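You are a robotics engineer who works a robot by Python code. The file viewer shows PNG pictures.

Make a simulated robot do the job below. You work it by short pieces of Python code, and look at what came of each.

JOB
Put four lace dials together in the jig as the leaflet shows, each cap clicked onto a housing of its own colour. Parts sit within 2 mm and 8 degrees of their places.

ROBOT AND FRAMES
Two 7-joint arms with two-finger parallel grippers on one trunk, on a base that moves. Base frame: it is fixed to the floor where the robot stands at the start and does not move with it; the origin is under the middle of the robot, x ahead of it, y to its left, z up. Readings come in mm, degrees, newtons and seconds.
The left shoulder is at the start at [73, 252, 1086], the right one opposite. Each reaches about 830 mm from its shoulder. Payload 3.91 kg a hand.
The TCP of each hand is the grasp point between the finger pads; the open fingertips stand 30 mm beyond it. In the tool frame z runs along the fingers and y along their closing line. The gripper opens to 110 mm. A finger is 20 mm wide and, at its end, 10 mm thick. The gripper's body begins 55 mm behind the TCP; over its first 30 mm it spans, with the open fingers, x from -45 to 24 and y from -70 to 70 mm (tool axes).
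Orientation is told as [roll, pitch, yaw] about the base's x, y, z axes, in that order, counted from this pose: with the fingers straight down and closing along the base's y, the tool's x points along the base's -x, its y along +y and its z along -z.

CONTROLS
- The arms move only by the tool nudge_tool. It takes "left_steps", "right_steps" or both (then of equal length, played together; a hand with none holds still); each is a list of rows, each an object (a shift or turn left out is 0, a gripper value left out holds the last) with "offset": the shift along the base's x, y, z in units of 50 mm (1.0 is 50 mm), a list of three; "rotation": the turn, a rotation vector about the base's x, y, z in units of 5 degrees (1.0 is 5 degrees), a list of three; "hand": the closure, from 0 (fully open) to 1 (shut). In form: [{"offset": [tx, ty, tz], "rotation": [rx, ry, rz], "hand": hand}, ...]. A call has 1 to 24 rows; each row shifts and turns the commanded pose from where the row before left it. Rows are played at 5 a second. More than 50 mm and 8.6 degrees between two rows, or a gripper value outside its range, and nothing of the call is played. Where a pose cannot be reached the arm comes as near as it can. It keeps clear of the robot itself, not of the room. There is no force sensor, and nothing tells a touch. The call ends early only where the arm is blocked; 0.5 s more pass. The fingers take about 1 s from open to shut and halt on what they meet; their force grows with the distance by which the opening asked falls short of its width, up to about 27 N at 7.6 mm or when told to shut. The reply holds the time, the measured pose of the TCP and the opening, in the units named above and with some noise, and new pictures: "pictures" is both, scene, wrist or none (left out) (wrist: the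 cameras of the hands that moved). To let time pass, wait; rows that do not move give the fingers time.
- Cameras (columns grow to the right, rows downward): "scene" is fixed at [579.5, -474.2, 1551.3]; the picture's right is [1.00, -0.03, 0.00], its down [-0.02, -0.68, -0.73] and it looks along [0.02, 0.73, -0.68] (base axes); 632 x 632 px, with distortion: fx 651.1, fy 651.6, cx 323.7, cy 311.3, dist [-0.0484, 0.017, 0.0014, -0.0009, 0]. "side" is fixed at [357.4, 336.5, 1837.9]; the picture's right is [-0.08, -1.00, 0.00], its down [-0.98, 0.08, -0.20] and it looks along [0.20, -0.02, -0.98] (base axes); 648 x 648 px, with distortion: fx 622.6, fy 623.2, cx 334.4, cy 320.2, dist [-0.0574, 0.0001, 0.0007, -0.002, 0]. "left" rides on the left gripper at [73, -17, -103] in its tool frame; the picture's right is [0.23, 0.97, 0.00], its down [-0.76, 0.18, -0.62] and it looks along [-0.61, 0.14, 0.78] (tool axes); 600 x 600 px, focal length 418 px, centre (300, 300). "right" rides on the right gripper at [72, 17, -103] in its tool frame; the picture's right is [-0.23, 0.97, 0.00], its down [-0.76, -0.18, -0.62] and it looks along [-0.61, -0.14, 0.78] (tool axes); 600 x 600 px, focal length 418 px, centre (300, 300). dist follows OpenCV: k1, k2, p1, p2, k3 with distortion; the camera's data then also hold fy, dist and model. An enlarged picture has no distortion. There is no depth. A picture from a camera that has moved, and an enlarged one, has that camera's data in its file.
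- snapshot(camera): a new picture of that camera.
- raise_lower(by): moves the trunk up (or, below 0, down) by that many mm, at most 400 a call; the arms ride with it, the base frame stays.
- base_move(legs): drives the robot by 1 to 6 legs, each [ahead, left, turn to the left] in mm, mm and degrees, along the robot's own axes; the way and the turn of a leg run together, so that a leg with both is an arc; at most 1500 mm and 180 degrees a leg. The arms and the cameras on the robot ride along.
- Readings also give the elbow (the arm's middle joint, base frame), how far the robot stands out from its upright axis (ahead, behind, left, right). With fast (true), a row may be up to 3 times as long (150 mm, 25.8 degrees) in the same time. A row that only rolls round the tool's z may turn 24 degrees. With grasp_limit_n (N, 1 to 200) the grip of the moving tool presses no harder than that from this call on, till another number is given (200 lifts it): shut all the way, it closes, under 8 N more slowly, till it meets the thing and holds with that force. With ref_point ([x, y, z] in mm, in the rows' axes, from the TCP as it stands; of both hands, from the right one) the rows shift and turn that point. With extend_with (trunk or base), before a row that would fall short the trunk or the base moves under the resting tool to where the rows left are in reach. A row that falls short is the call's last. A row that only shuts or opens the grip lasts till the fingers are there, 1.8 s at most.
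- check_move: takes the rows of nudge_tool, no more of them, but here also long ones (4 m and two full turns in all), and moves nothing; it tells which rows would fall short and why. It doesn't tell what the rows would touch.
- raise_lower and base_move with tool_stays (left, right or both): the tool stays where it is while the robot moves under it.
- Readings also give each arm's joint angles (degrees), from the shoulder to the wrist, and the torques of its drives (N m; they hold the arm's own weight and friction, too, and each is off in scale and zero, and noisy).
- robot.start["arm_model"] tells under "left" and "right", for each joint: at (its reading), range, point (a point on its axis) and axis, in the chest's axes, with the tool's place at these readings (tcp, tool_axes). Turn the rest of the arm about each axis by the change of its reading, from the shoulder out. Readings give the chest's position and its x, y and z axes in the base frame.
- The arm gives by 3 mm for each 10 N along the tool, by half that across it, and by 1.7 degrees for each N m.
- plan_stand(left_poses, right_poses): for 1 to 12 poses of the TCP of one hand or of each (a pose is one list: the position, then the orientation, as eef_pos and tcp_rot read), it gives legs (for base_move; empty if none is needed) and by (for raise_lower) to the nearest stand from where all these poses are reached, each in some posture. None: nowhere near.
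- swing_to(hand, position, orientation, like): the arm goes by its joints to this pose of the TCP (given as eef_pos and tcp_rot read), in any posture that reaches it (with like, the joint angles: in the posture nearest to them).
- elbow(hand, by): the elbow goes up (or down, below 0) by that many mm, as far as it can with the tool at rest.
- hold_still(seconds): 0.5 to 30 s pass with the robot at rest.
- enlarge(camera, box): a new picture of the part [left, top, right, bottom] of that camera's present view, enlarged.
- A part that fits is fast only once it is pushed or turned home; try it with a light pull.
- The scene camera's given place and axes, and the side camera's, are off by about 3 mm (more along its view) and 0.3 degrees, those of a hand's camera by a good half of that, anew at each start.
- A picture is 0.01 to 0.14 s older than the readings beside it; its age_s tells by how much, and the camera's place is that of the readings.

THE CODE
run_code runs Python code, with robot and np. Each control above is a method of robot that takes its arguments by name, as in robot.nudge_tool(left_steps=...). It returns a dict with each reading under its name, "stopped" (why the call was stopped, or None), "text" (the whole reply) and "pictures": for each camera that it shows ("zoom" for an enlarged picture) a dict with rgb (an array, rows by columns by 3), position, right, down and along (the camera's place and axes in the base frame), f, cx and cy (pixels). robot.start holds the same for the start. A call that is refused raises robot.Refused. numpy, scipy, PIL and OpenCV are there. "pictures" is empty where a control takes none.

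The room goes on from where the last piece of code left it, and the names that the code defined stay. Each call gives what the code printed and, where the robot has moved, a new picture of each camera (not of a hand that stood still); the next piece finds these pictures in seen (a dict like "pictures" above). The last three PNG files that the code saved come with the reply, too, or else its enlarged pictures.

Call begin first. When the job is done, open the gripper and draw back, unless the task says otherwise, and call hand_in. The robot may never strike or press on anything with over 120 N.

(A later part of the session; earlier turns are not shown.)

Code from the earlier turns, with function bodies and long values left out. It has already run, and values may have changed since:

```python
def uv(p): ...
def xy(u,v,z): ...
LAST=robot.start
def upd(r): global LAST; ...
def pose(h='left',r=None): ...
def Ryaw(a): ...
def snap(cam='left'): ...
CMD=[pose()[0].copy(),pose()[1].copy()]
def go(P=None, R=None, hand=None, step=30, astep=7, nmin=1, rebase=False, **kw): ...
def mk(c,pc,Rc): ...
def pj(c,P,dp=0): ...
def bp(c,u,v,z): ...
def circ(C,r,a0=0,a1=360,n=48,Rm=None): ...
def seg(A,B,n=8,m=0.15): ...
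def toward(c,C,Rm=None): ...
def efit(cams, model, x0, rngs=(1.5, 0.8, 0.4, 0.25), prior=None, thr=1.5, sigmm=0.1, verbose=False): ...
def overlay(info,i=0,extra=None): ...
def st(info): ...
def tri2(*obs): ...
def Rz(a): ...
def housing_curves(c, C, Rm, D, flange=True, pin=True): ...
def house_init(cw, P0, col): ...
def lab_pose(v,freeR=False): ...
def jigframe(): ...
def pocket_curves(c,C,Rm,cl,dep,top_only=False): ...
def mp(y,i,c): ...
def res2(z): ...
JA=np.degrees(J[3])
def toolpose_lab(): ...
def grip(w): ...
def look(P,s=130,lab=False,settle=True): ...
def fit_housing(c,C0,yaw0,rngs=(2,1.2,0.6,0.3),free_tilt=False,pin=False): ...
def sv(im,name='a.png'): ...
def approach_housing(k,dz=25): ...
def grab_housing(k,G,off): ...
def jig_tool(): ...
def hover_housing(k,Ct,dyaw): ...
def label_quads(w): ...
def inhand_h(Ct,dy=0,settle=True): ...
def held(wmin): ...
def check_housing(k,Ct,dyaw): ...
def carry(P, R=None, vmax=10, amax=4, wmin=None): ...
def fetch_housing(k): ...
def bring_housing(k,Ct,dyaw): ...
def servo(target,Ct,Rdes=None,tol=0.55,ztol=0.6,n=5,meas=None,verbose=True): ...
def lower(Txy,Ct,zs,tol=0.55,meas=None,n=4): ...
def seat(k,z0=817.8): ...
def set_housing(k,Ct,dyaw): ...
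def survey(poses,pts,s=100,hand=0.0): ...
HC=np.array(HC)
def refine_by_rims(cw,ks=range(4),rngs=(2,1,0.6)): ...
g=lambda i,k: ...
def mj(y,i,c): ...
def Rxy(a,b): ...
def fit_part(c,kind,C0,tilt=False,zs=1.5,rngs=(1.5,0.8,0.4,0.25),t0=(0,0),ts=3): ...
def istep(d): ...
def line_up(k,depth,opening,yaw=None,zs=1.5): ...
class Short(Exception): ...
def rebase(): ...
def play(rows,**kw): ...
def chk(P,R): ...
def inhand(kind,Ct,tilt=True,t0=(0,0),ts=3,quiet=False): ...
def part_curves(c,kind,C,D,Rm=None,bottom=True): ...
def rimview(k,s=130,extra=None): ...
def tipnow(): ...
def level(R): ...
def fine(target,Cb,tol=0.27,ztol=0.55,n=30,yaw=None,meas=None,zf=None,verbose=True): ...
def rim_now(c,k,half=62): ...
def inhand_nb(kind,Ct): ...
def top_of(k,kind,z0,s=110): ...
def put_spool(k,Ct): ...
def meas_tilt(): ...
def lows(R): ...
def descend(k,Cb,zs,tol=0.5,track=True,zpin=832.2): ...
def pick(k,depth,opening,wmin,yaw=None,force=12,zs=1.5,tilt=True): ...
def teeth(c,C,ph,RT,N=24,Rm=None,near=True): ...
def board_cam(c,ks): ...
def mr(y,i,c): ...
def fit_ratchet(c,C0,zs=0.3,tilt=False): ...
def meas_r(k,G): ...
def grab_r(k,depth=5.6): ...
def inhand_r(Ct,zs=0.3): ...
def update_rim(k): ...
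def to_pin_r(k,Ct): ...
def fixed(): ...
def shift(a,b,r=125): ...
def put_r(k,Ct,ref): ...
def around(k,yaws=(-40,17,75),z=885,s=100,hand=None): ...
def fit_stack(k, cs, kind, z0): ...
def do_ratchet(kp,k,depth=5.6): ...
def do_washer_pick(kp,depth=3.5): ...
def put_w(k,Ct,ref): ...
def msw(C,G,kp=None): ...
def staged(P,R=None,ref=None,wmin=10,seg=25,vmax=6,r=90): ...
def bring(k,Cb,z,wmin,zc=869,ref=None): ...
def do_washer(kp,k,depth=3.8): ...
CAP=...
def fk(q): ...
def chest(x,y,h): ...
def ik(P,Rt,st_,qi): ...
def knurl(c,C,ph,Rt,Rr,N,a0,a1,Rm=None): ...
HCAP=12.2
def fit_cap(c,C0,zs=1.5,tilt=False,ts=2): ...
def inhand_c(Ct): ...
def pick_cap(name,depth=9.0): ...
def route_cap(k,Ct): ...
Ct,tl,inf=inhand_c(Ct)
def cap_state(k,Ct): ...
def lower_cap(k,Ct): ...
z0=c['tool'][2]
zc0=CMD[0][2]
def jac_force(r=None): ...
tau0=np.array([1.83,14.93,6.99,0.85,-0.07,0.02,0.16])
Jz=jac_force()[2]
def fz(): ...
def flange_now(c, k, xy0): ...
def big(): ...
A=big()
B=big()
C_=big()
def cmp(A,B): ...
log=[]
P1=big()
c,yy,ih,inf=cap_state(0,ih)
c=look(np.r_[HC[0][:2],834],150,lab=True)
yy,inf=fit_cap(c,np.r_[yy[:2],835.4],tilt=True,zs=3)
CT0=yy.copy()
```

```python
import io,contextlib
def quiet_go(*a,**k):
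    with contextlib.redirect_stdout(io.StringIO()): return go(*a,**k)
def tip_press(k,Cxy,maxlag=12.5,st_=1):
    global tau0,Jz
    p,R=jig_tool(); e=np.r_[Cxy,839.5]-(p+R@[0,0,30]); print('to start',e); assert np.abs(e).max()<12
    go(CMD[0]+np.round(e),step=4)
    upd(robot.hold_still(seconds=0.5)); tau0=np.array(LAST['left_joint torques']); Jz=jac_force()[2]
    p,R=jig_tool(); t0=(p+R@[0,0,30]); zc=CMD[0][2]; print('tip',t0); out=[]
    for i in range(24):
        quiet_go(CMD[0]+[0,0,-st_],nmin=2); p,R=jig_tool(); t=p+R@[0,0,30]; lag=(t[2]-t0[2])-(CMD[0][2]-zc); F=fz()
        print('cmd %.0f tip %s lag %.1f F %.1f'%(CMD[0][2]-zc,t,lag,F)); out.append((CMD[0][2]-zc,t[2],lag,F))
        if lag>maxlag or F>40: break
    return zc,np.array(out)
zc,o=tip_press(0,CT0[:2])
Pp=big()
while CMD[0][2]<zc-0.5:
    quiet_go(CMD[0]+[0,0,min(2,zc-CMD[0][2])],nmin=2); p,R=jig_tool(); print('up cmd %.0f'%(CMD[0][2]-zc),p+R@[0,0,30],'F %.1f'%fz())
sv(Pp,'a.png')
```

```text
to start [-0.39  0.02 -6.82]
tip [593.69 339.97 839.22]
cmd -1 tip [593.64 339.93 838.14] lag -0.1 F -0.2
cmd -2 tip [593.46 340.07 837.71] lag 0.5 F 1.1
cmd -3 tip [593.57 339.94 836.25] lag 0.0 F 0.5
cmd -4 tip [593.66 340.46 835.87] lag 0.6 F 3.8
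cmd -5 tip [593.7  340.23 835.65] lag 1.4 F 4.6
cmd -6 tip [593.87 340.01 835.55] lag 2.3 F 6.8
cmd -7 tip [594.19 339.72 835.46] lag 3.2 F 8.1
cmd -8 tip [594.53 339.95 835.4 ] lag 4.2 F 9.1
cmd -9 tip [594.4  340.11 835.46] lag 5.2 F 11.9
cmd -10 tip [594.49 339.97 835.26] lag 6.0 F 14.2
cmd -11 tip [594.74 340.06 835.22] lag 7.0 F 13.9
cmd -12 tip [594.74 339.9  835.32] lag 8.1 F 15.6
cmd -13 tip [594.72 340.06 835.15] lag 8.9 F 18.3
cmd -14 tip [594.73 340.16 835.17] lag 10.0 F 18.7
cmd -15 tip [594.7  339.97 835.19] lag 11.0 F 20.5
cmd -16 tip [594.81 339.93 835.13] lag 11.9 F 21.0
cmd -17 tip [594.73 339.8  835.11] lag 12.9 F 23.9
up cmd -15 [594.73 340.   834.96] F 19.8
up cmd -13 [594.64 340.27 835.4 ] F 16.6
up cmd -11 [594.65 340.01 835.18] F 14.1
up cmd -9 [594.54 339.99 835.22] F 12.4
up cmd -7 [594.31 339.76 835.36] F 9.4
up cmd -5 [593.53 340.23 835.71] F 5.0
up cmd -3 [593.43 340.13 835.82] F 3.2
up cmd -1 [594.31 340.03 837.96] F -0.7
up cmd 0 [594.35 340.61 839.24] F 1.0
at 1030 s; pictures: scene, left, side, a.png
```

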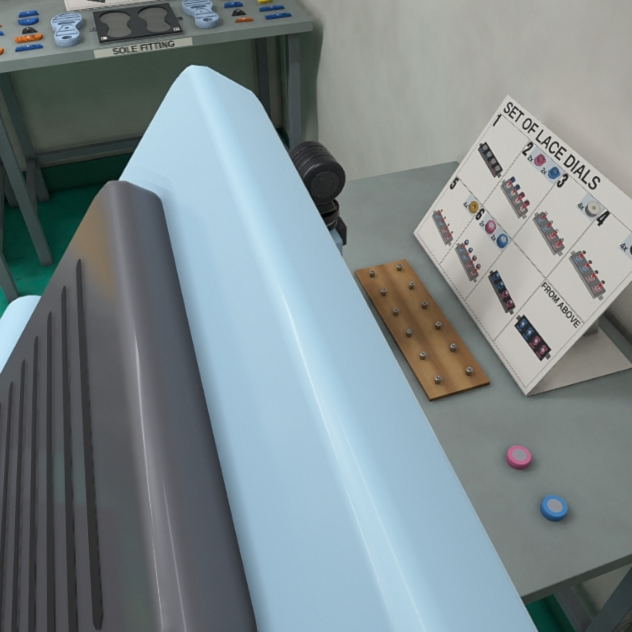

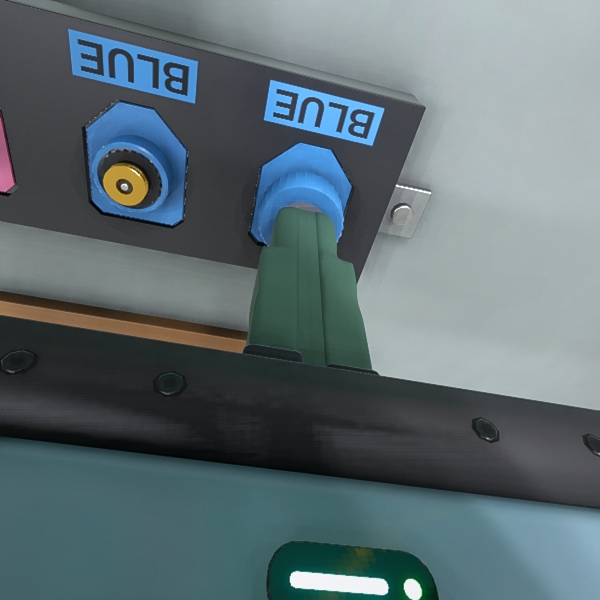

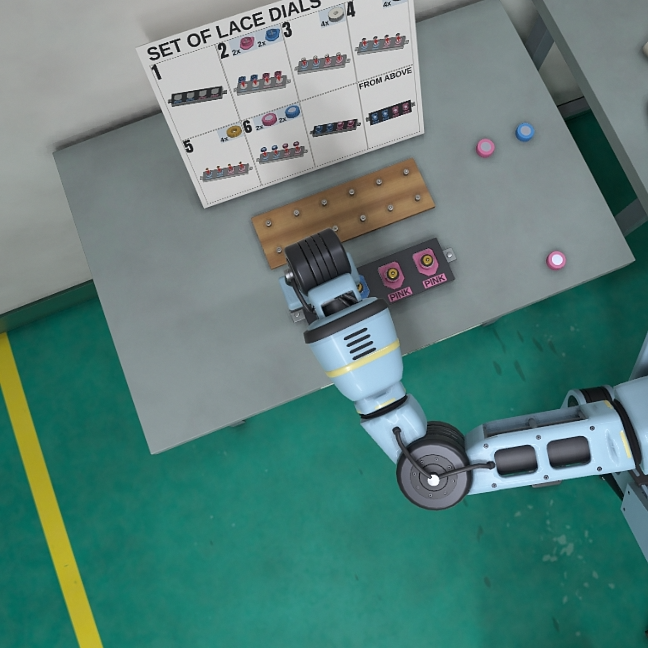

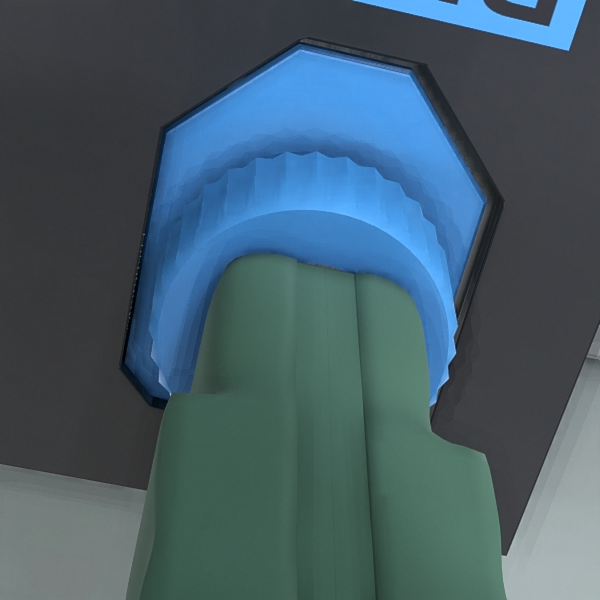

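```python
go(CMD[0]+[0,0,12],step=4); go(hand=grip(46)); 
c=look(np.r_[HC[0][:2],834],150,lab=True); yy,inf=fit_cap(c,np.r_[CT0[:2],836],tilt=True,zs=3); print('free',yy,st(inf),c['tool'])
def edge_row(im,x,y0,y1):
    b=im[y0:y1,x-2:x+3].astype(float).mean(1); s=b[:,2]-b[:,0]; th=(s.max()+s.min())/2
    i=np.argmax(s>th); return y0+i-1+(th-s[i-1])/(s[i]-s[i-1])
for nm,im in [('837.79',A),('839.24',B),('840.15',C_)]+list(zip('839.2 839.18 837.67 836.74 835.88 835.69 835.61'.split(),log)):
    print(nm,np.round([edge_row(im,x,60,150) for x in (230,330,390)]+[edge_row(im,460,120,220)],1))
```

```text
free [593.05 339.92 835.94  -0.06   0.11] inl 75/75/72 med 0.003 [593.02 340.66 880.37]
837.79 [115.   79.4  93.1 175.5]
839.24 [114.8  79.   92.4 175.2]
840.15 [114.6  78.9  92.2 175.2]
839.2 [114.8  78.9  92.4 175.3]
839.18 [114.8  79.   92.4 175.3]
837.67 [115.   79.5  93.2 176. ]
836.74 [116.1  81.   94.6 176.3]
835.88 [116.3  82.2  96.4 182.7]
835.69 [120.7  86.   99.4 178.4]
835.61 [119.4  86.7 100.5 183.6]
at 1032 s; pictures: scene, left, side, 2668_zoom.png
```

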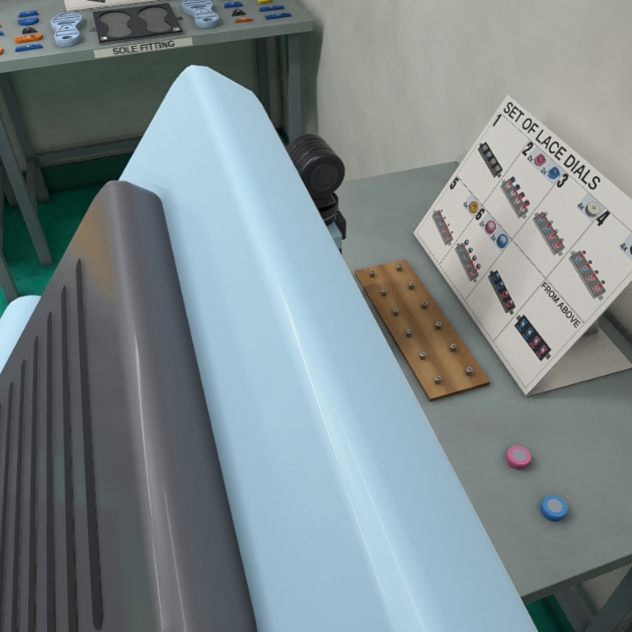

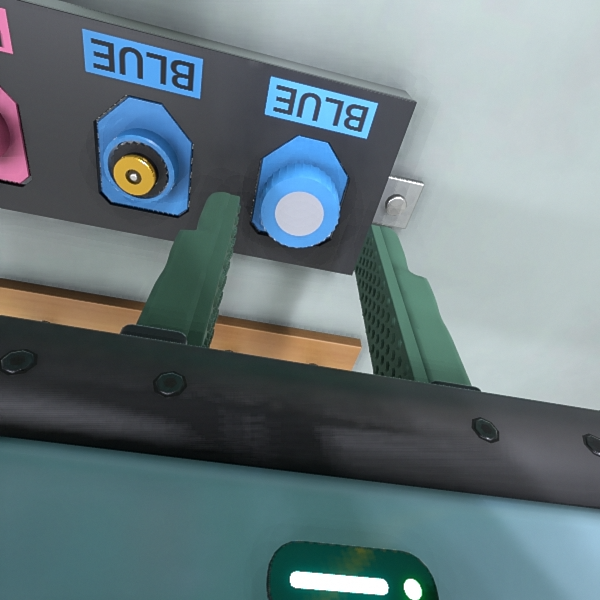

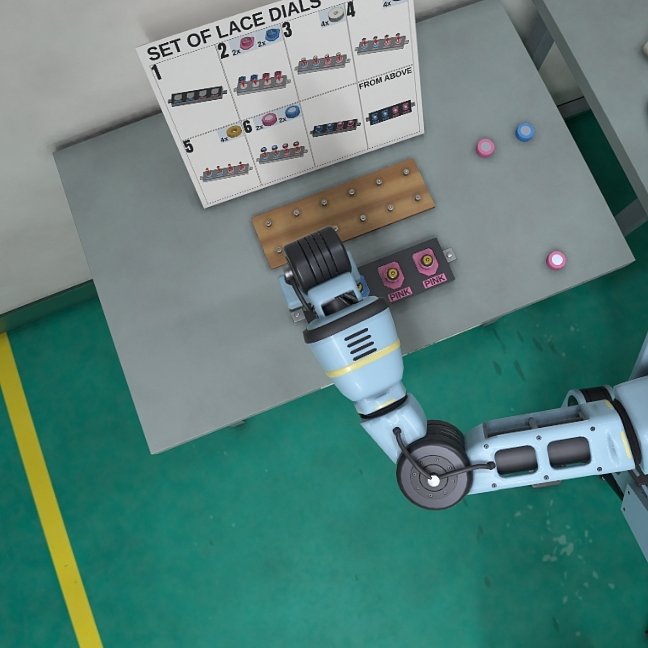

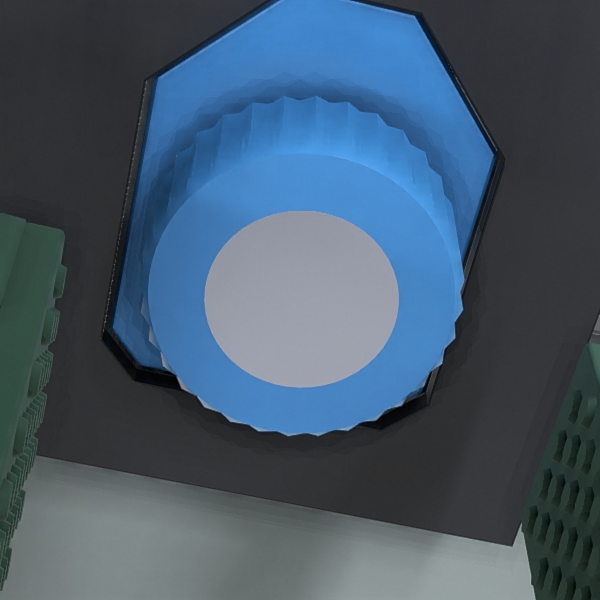

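```python
go(CMD[0]+[0,0,15],step=8)
Ct,tl,inf=pick_cap('bf'); sv(overlay(inf),'a.png')
```

```text
above [-1.41 -1.54 -5.54] [883.58 -55.51 811.26] inl 75/75/72 med 0.005
above [0.05 0.39 0.99] [884.   -54.97 811.59] inl 75/75/72 med 0.004
at grip [0.04 0.67 0.35] inl 75/75/72 med 0.004
w 31.1 in hand [-0.09 -0.05 20.67] tilt [0.07 0.01] inl 75/75/72 med 0.004
at 1046 s; pictures: scene, left, side, a.png
```

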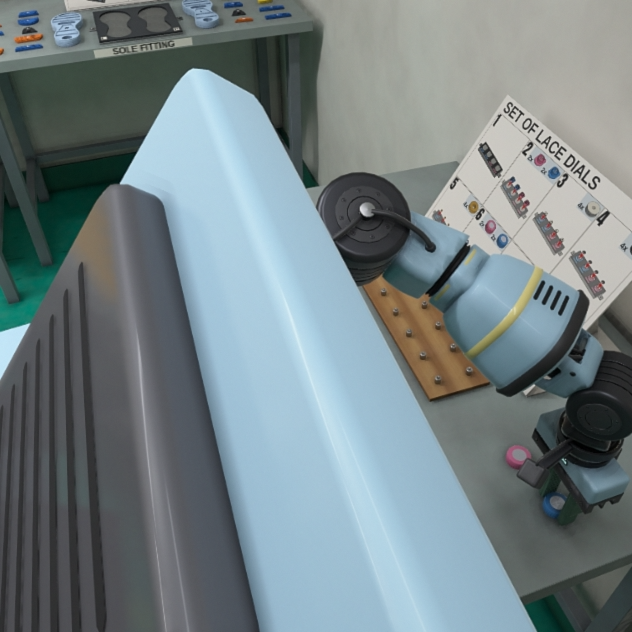

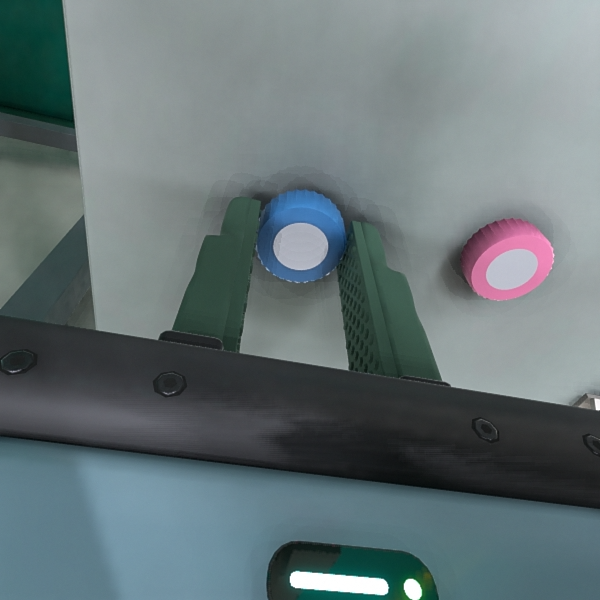

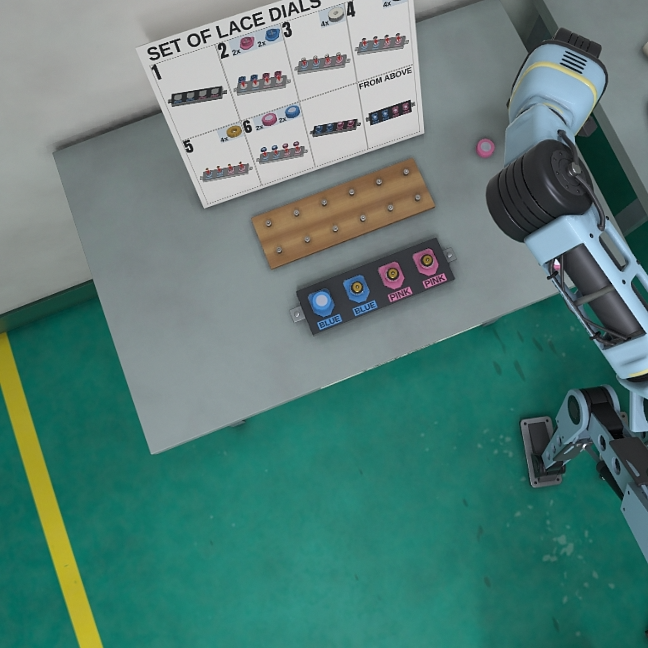

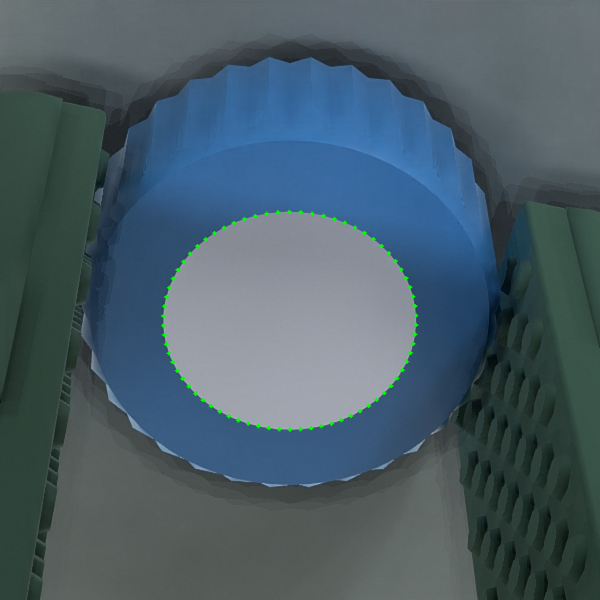

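```python
print(uv(CMD[0]),uv(CAP['pf']),uv(CAP['pn']))
ref=fixed(); zl=812+Ct[2]+HCAP
rebase(); staged(xy(745,-305,zl),Ryaw(JA),ref=ref,wmin=25,seg=45,vmax=8,r=150)
route_cap(1,Ct); Ct,tl,inf=inhand_c(Ct); sv(overlay(inf),'a.png')
```

```text
[ 825.99 -316.03  841.8 ] [ 825.09 -232.48  812.  ] [ 588.29 -258.01  812.  ]
[(31.1, [0.0, 0.0], 0.98), (31.1, [0.0, 0.0], 0.95)]
[(31.1, [0.0, 0.0], 0.99), (31.1, [0.0, 0.0], 0.98), (31.1, [0.0, 0.0], 0.98), (31.1, [0.0, 0.0], 0.98)]
[(31.1, [0.12, -1.53], 0.89)]
Traceback (most recent call last):
  File "code102", line 4, in <module>
    route_cap(1,Ct); Ct,tl,inf=inhand_c(Ct); sv(overlay(inf),'a.png')
    ~~~~~~~~~^^^^^^
  File "code87", line 6, in route_cap
    rebase(); staged(P,Rd,ref=ref,wmin=25,seg=45,vmax=8,r=150)
              ~~~~~~^^^^^^^^^^^^^^^^^^^^^^^^^^^^^^^^^^^^^^^^^^
  File "code76", line 12, in staged
    if not ok or (np.abs(s).max()>0.5 and mx>0.6): print(log); raise Short('slipping at '+str(uv(CMD[0])))
                                                               ^^^^^^^^^^^^^^^^^^^^^^^^^^^^^^^^^^^^^^^^^^^
Short: slipping at [730.13 -95.54 844.34]
at 1062 s; pictures: scene, left, side, 2709_zoom.png, 2711_zoom.png, 2715_zoom.png
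```

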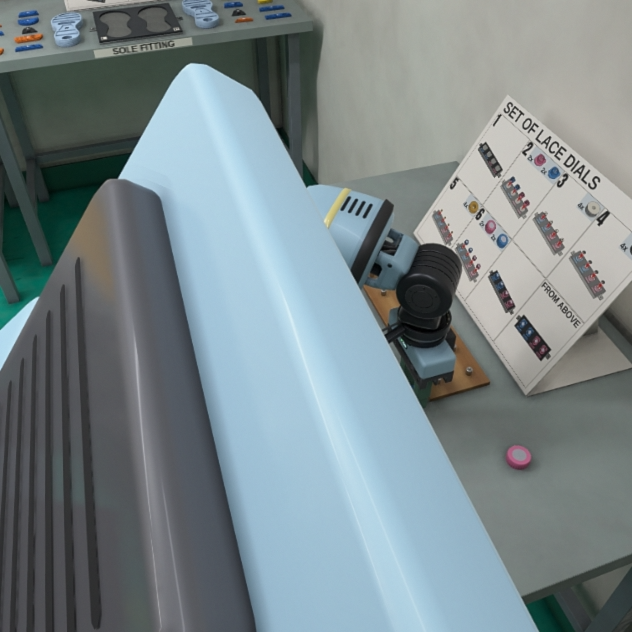

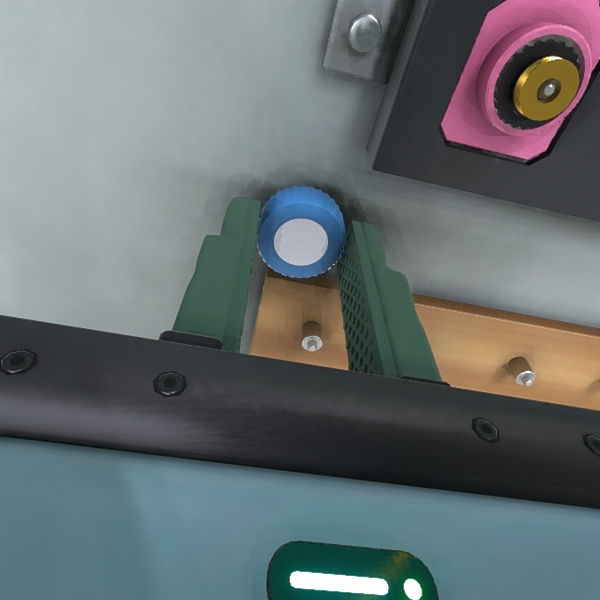

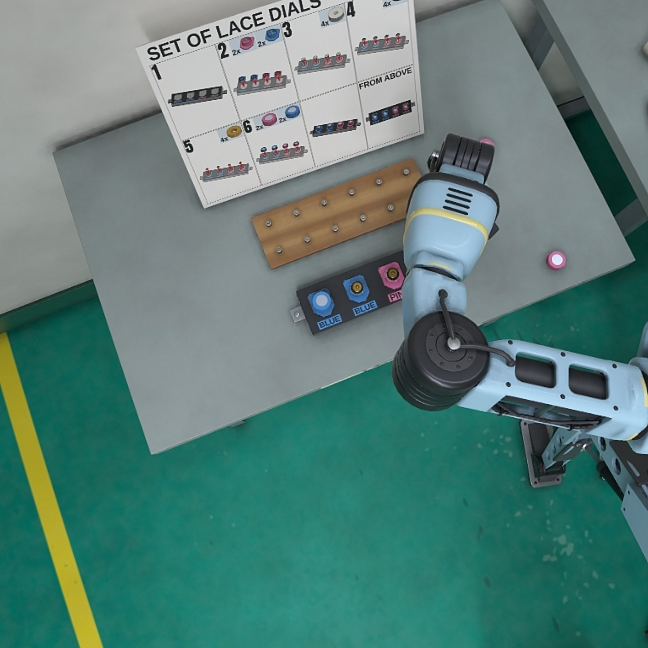

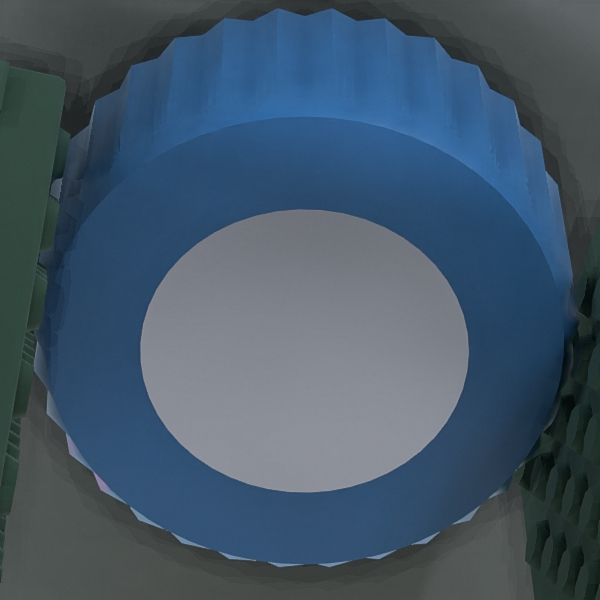

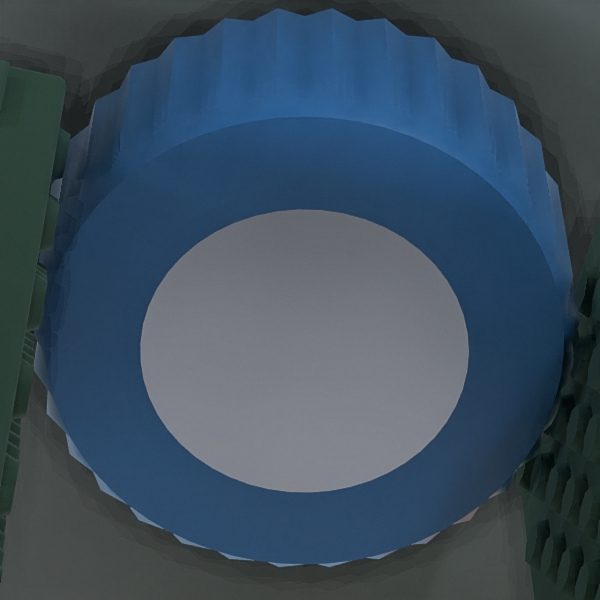

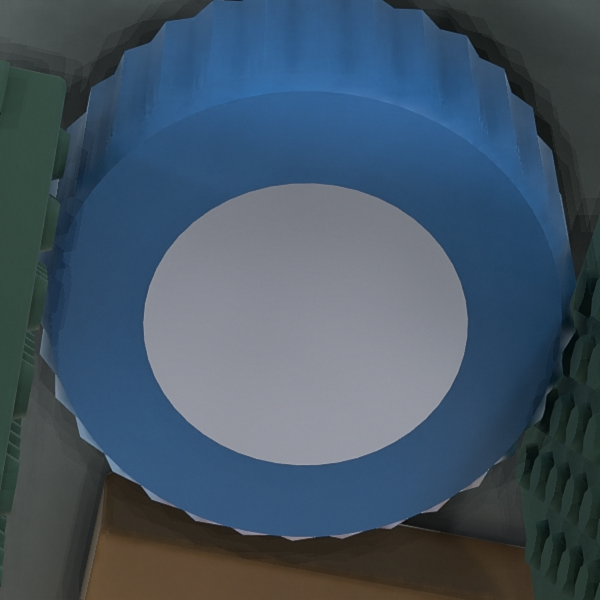

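```python
Ct,tl,inf=inhand_c(Ct+[0,0,2.4]); sv(overlay(inf),'a.png'); print(pose()[0],uv(pose()[0]))
```

```text
w 31.1 in hand [ 0.18 -0.04 23.26] tilt [-0.03  0.39] inl 75/75/72 med 0.005
[725.5 125.6 844.8] [730.03 -95.83 844.8 ]
at 1063 s; pictures: scene, side, a.png
```

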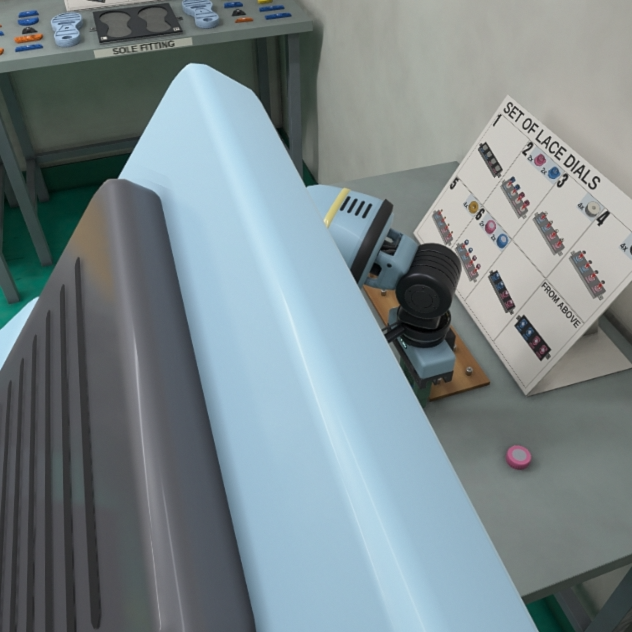

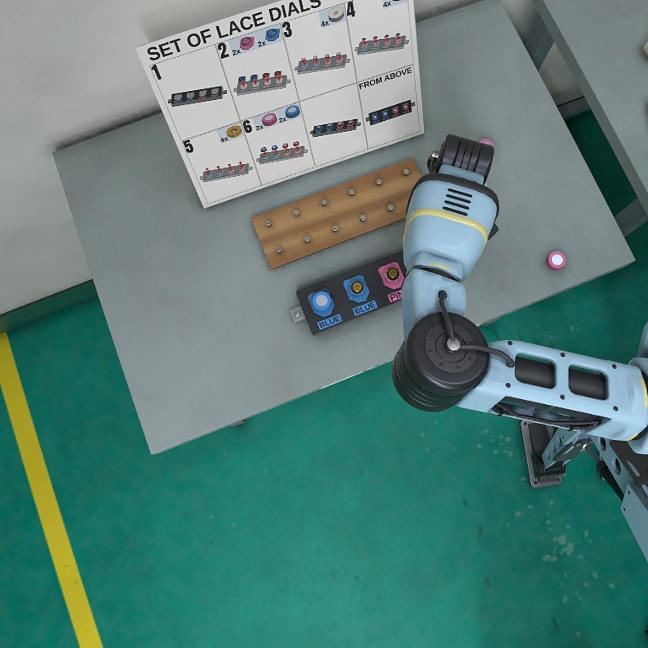

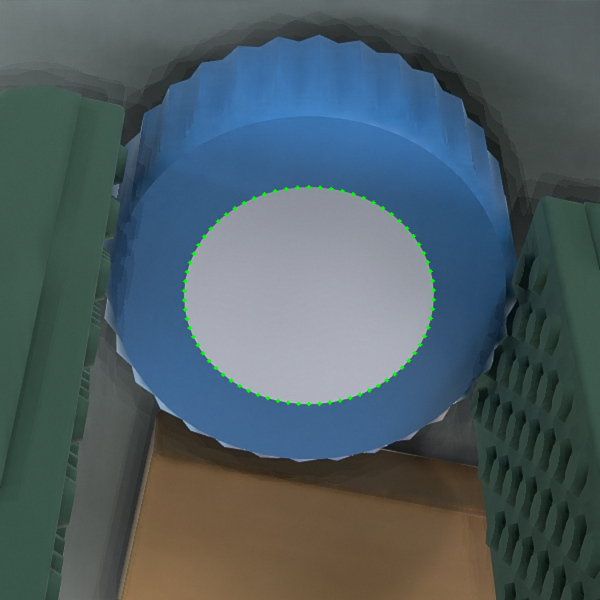

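```python
ref=fixed(); rebase(); staged(xy(729.5,-135,CMD[0][2]),Ryaw(JA),ref=ref,wmin=25,seg=45,vmax=6,r=150)
Ct,tl,inf=inhand_c(Ct)
p=np.mean([pose()[0]]+[upd(robot.hold_still(seconds=0.5)) and pose()[0] for _ in range(2)],0); dz=811.8-(p[2]-Ct[2]); print(p,dz)
carry(CMD[0]+[0,0,np.floor(dz)],vmax=3); upd(robot.hold_still(seconds=0.5))
go(hand=grip(46)); upd(robot.hold_still(seconds=0.5))
C=np.r_[p[:2],811.8]; depth=10.0
for it in range(3):
    c=look(C,130); yy,inf=fit_cap(c,C); e=yy[:3]+[0,0,30-depth]-c['tool']; print('at grip',e,yy,st(inf))
    if inf['inl']<55 or np.linalg.norm(e)>6: sv(overlay(inf)); raise Short('bad fit')
    if np.abs(e).max()<0.7 or it==2: break
    istep(e)
go(hand=1.0,grasp_limit_n=24); upd(robot.hold_still(seconds=0.5))
carry(CMD[0]+[0,0,9],vmax=3)
Ct,tl,inf=inhand_c(np.array([0,0,30-depth-e[2]])); sv(overlay(inf),'a.png')
```

```text
[(31.1, [0.0, 0.0], 0.99)]
w 31.1 in hand [ 0.18 -0.04 23.26] tilt [0.03 0.56] inl 75/75/72 med 0.005
[737.23  89.9  844.4 ] -9.335073042311251
at grip [-0.4  -0.74 -3.69] [736.7   88.48 812.26  -0.     0.  ] inl 75/75/72 med 0.004
at grip [-0.35  0.28  0.38] [736.08  87.59 812.2   -0.     0.  ] inl 75/75/72 med 0.005
w 30.9 in hand [ 0.18 -0.04 19.62] tilt [-0.04  0.1 ] inl 75/75/72 med 0.004
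at 1075 s; pictures: scene, left, side, a.png
```

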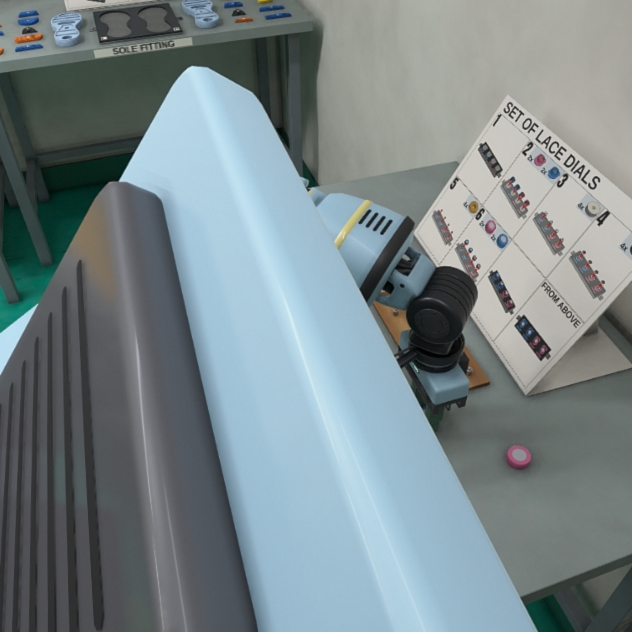

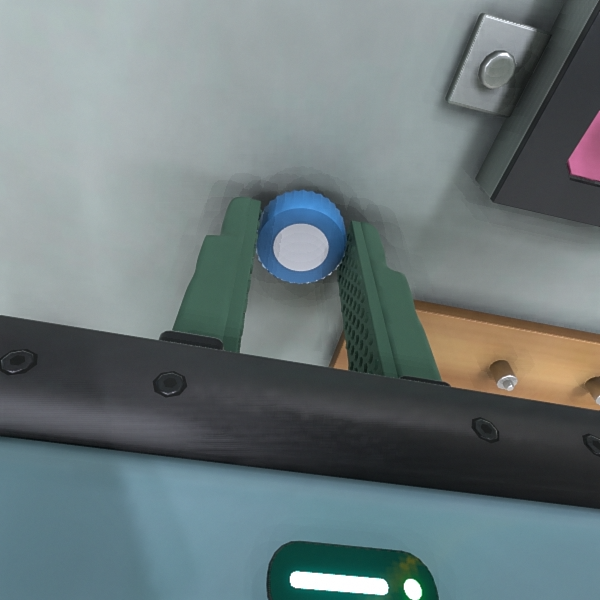

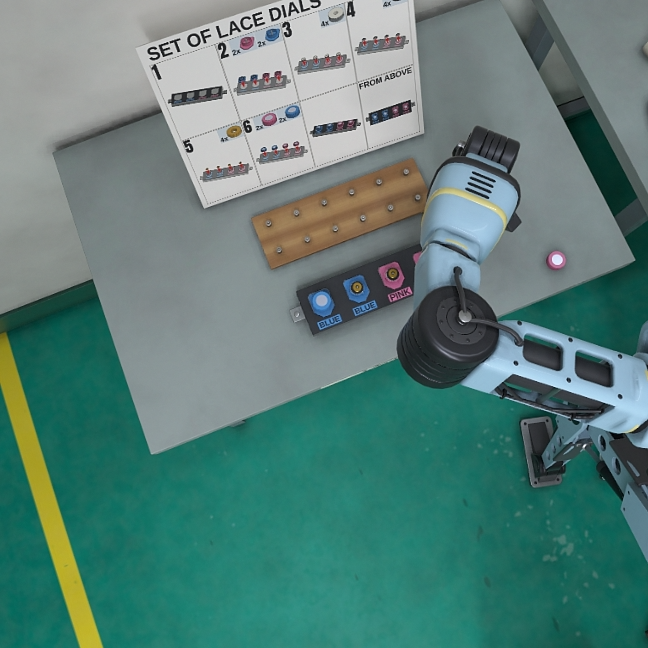

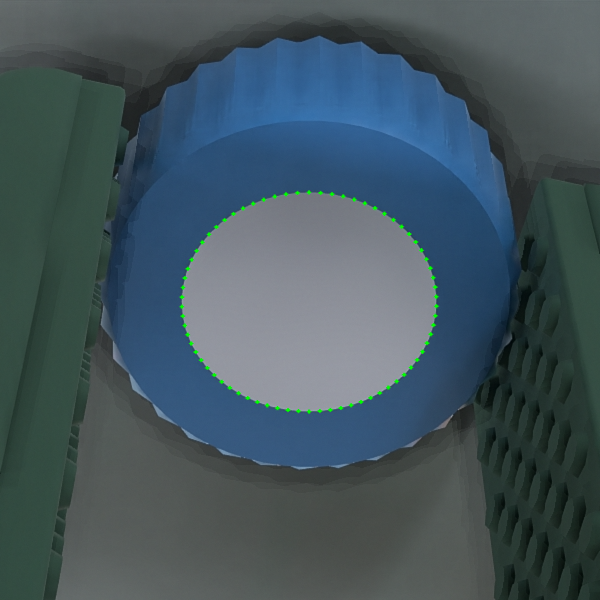

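```python
route_cap(1,Ct); Ct,tl,inf=inhand_c(Ct); sv(overlay(inf),'a.png')
```

```text
[(30.9, [0.0, 0.0], 0.98)]
[(30.9, [0.0, 0.0], 0.98), (30.9, [0.0, 0.0], 0.98), (30.9, [0.0, 0.0], 0.98), (30.9, [0.0, 0.0], 0.98)]
[(30.9, [0.0, 0.0], 0.98), (30.9, [0.0, 0.0], 0.95)]
[(30.9, [0.0, 0.0], 0.96)]
[(30.9, [0.0, 0.0], 0.97), (30.9, [0.0, 0.0], 0.95)]
arrive [ 0.1   0.54 -5.24]
w 30.9 in hand [ 0.18 -0.04 19.59] tilt [-0.13  0.51] inl 75/75/72 med 0.005
at 1097 s; pictures: scene, left, side, a.png
```

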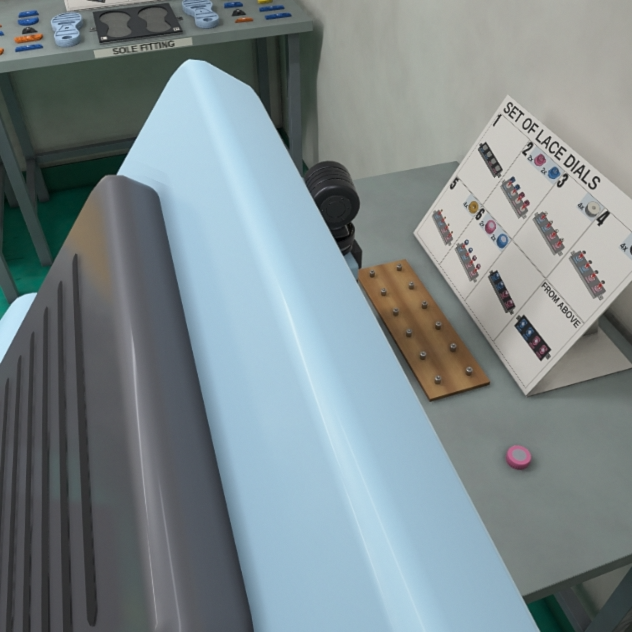

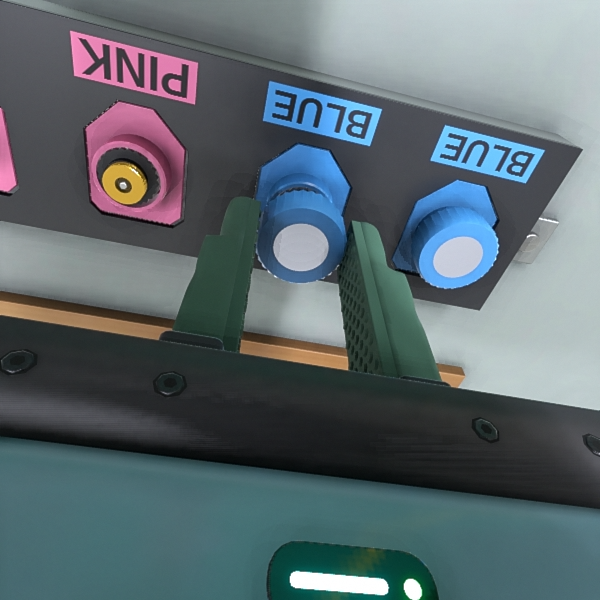

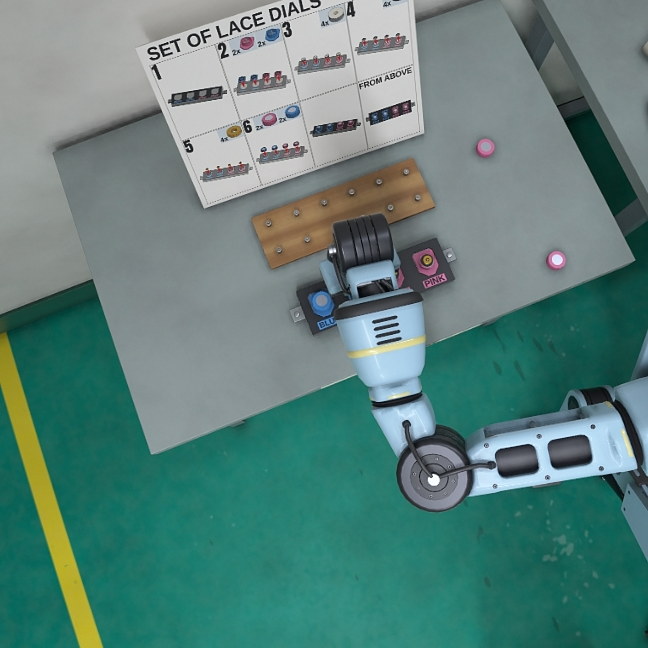

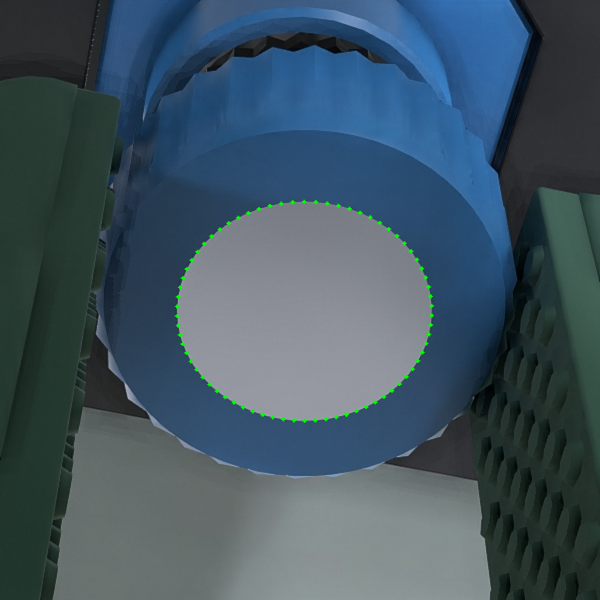

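```python
print(lower_cap(1,Ct))
upd(robot.hold_still(seconds=0.5)); tau0=np.array(LAST['left_joint torques']); Jz=jac_force()[2]
def edges(im): return np.round([edge_row(im,x,40,150) for x in (230,330,390)]+[edge_row(im,460,110,220)],1)
def step_log(k,dz,fun=None):
    quiet_go(CMD[0]+[0,0,dz],nmin=2); c,yy,ih,inf=cap_state(k,Ct); im=big(); F=fz()
    lag=(c['tool'][2]-z0)-(CMD[0][2]-zc0)
    print('cmd %.0f'%(CMD[0][2]-zc0),yy,'ih %.2f'%ih[2],'lag %.1f F %.1f'%(lag,F),(fun or edges)(im)); return yy,ih,lag,F,im
c,yy,ih,inf=cap_state(1,Ct); z0=c['tool'][2]; zc0=CMD[0][2]; I0=big(); print(yy,edges(I0))
for i in range(6):
    yy,ih,lag,F,im=step_log(1,-1)
    if yy[2]<837.3 or lag>1.2: break
I1=im
for i in range(3): yy,ih,lag,F,im=step_log(1,1)
sv(np.hstack([cmp(I0,I1),cmp(I1,im)]),'b.png')
```

```text
fine 4 [[0.06, -0.5, -3.16], [0.19, 0.2, 0.28], [0.27, 0.06, -0.17], [0.19, 0.14, -0.28]] rpy [ 0.26  0.04 21.57]
  z 831.0 err [ 0.15  0.21 -0.64] w 30.9
  z 828.0 err [0.91 0.22 0.23] w 30.9
  z 828.0 err [-0.14  0.3   1.26] w 30.9
[-0.14  0.3   1.26]
[612.18 278.56 838.93   0.13   0.45] [120.4  79.   45.  168.7]
cmd -1 [612.19 278.56 838.93   0.13   0.45] ih 19.59 lag 1.0 F 0.0 [120.   78.8  43.7 168.7]
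cmd -2 [612.18 278.59 837.89   0.13   0.46] ih 19.59 lag 1.0 F 0.6 [124.2  82.4  25.  170.7]
cmd -3 [612.17 278.58 836.82   0.09   0.53] ih 19.59 lag 0.9 F 0.4 [127.8  86.5   6.4 173.2]
cmd -2 [612.61 278.54 837.27   0.1    0.54] ih 19.59 lag 0.3 F 0.3 [125.4  82.7  75.2 168.7]
cmd -1 [612.57 278.56 838.25   0.02   0.54] ih 19.59 lag 0.3 F -0.6 [121.4  79.9  98.5 167.4]
cmd 0 [612.59 278.53 839.33   0.11   0.44] ih 19.59 lag 0.4 F -0.2 [117.   75.2  95.2 164.4]
at 1113 s; pictures: scene, left, side, b.png
```

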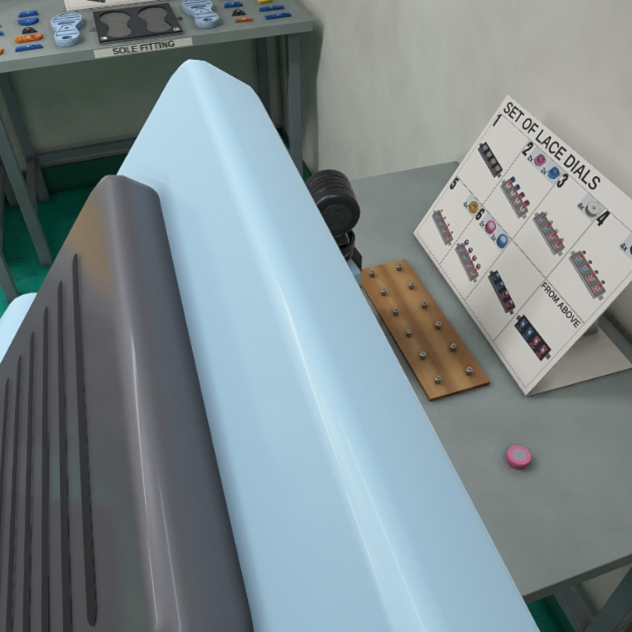

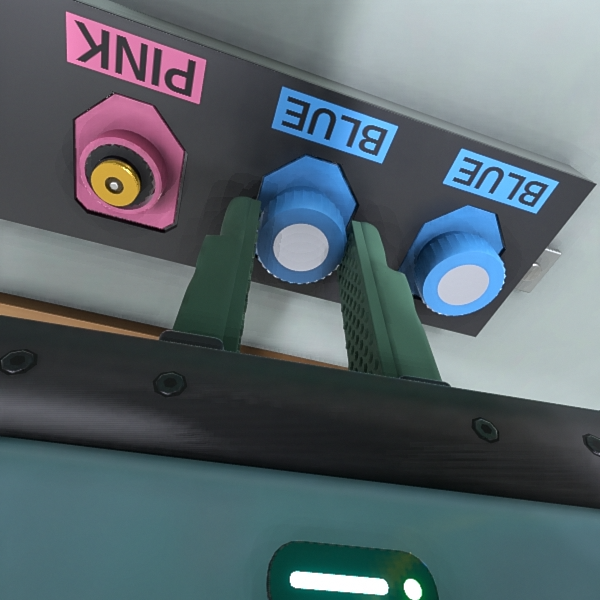

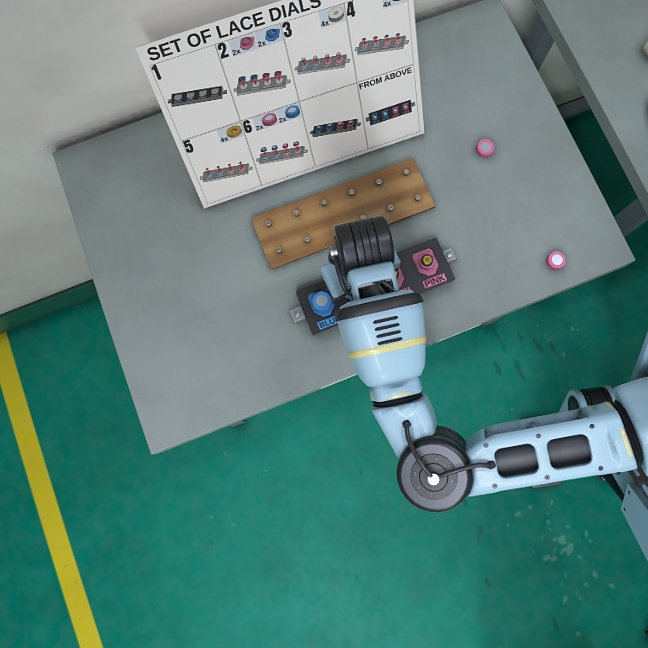

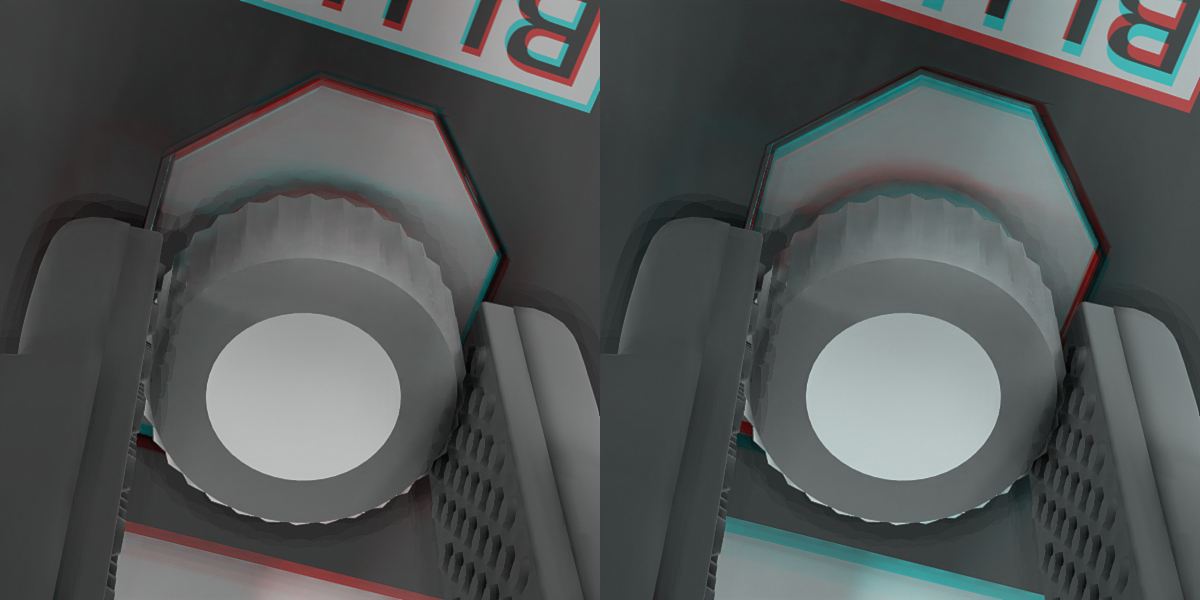

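```python
def edges(im): return np.round([edge_row(im,x,60,150) for x in (230,280,330)]+[edge_row(im,460,110,220)],1)
for i in range(14):
    yy,ih,lag,F,im=step_log(1,-1)
    if lag>7 or ih[2]<Ct[2]-0.8: break
Ip=im; print('pull')
ims2=[]
for i in range(14):
    yy,ih,lag,F,im=step_log(1,2 if lag>3.5 else 1); ims2.append(im)
    if yy[2]>839.2: break
sv(np.hstack([cmp(Ip,im),cmp(ims2[-3],im)]),'b.png')
```

```text
cmd -1 [612.58 278.55 839.3    0.1    0.44] ih 19.58 lag 1.4 F 0.2 [117.4  93.1  76.  165.3]
cmd -2 [612.57 278.55 838.22   0.11   0.5 ] ih 19.59 lag 1.3 F 0.6 [121.5  96.2  80.  167.6]
cmd -3 [612.7  279.51 836.27   0.1    0.49] ih 19.59 lag 0.3 F -0.6 [119.1  93.9  82.8 177.4]
cmd -4 [612.77 279.48 835.49   0.09   0.56] ih 19.59 lag 0.6 F 1.1 [122.4  96.7  84.8 177.6]
cmd -5 [612.75 279.37 835.19   0.09   0.55] ih 19.59 lag 1.3 F 2.2 [124.6  99.8  86.3 178.1]
cmd -6 [612.75 279.25 835.06   0.1    0.55] ih 19.60 lag 2.1 F 2.9 [125.5 101.5  86.7 177.5]
cmd -7 [612.92 278.85 835.38   0.16   0.34] ih 19.59 lag 3.5 F 6.7 [127.7 102.8  87.6 173.9]
cmd -8 [613.17 278.69 835.34   0.19   0.3 ] ih 19.59 lag 4.4 F 8.0 [128.1 103.3  87.4 172.8]
cmd -9 [613.2  278.6  835.29   0.24   0.31] ih 19.59 lag 5.4 F 9.4 [128.8 104.   87.6 172.9]
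cmd -10 [613.25 278.79 835.22   0.16   0.32] ih 19.60 lag 6.3 F 10.7 [127.2 102.2  87.5 173.3]
cmd -11 [613.25 278.65 835.17   0.24   0.35] ih 19.59 lag 7.2 F 13.1 [128.8 104.   87.8 173.3]
pull
cmd -9 [613.24 278.58 835.25   0.21   0.41] ih 19.59 lag 5.3 F 10.0 [129.2 104.2  87.8 172.8]
cmd -7 [613.2  278.61 835.34   0.16   0.43] ih 19.59 lag 3.4 F 6.4 [128.6 103.5  87.4 172.4]
cmd -6 [612.74 278.47 835.59   0.16   0.25] ih 19.59 lag 2.7 F 5.5 [131.  105.3  87.9 173.7]
cmd -5 [612.71 278.36 835.67   0.14   0.41] ih 19.59 lag 1.7 F 2.7 [131.3 105.7  88.  172.5]
cmd -4 [612.64 278.28 835.88   0.12   0.45] ih 19.59 lag 1.0 F 0.4 [131.  105.6  88.  171.4]
cmd -3 [612.74 279.31 836.9    0.1    0.44] ih 19.59 lag 1.0 F -0.7 [125.1  99.4  83.2 170.1]
cmd -2 [612.73 279.3  836.89   0.1    0.44] ih 19.59 lag -0.0 F -0.2 [125.1  99.4  83.2 169.9]
cmd -1 [612.54 278.34 838.81   0.01   0.41] ih 19.59 lag 0.9 F -1.2 [124.1  98.6  81.1 168.8]
cmd 0 [612.72 278.27 839.87   0.09   0.44] ih 19.59 lag 0.9 F -0.4 [123.9  98.4  80.9 168.9]
at 1134 s; pictures: scene, side, b.png
```

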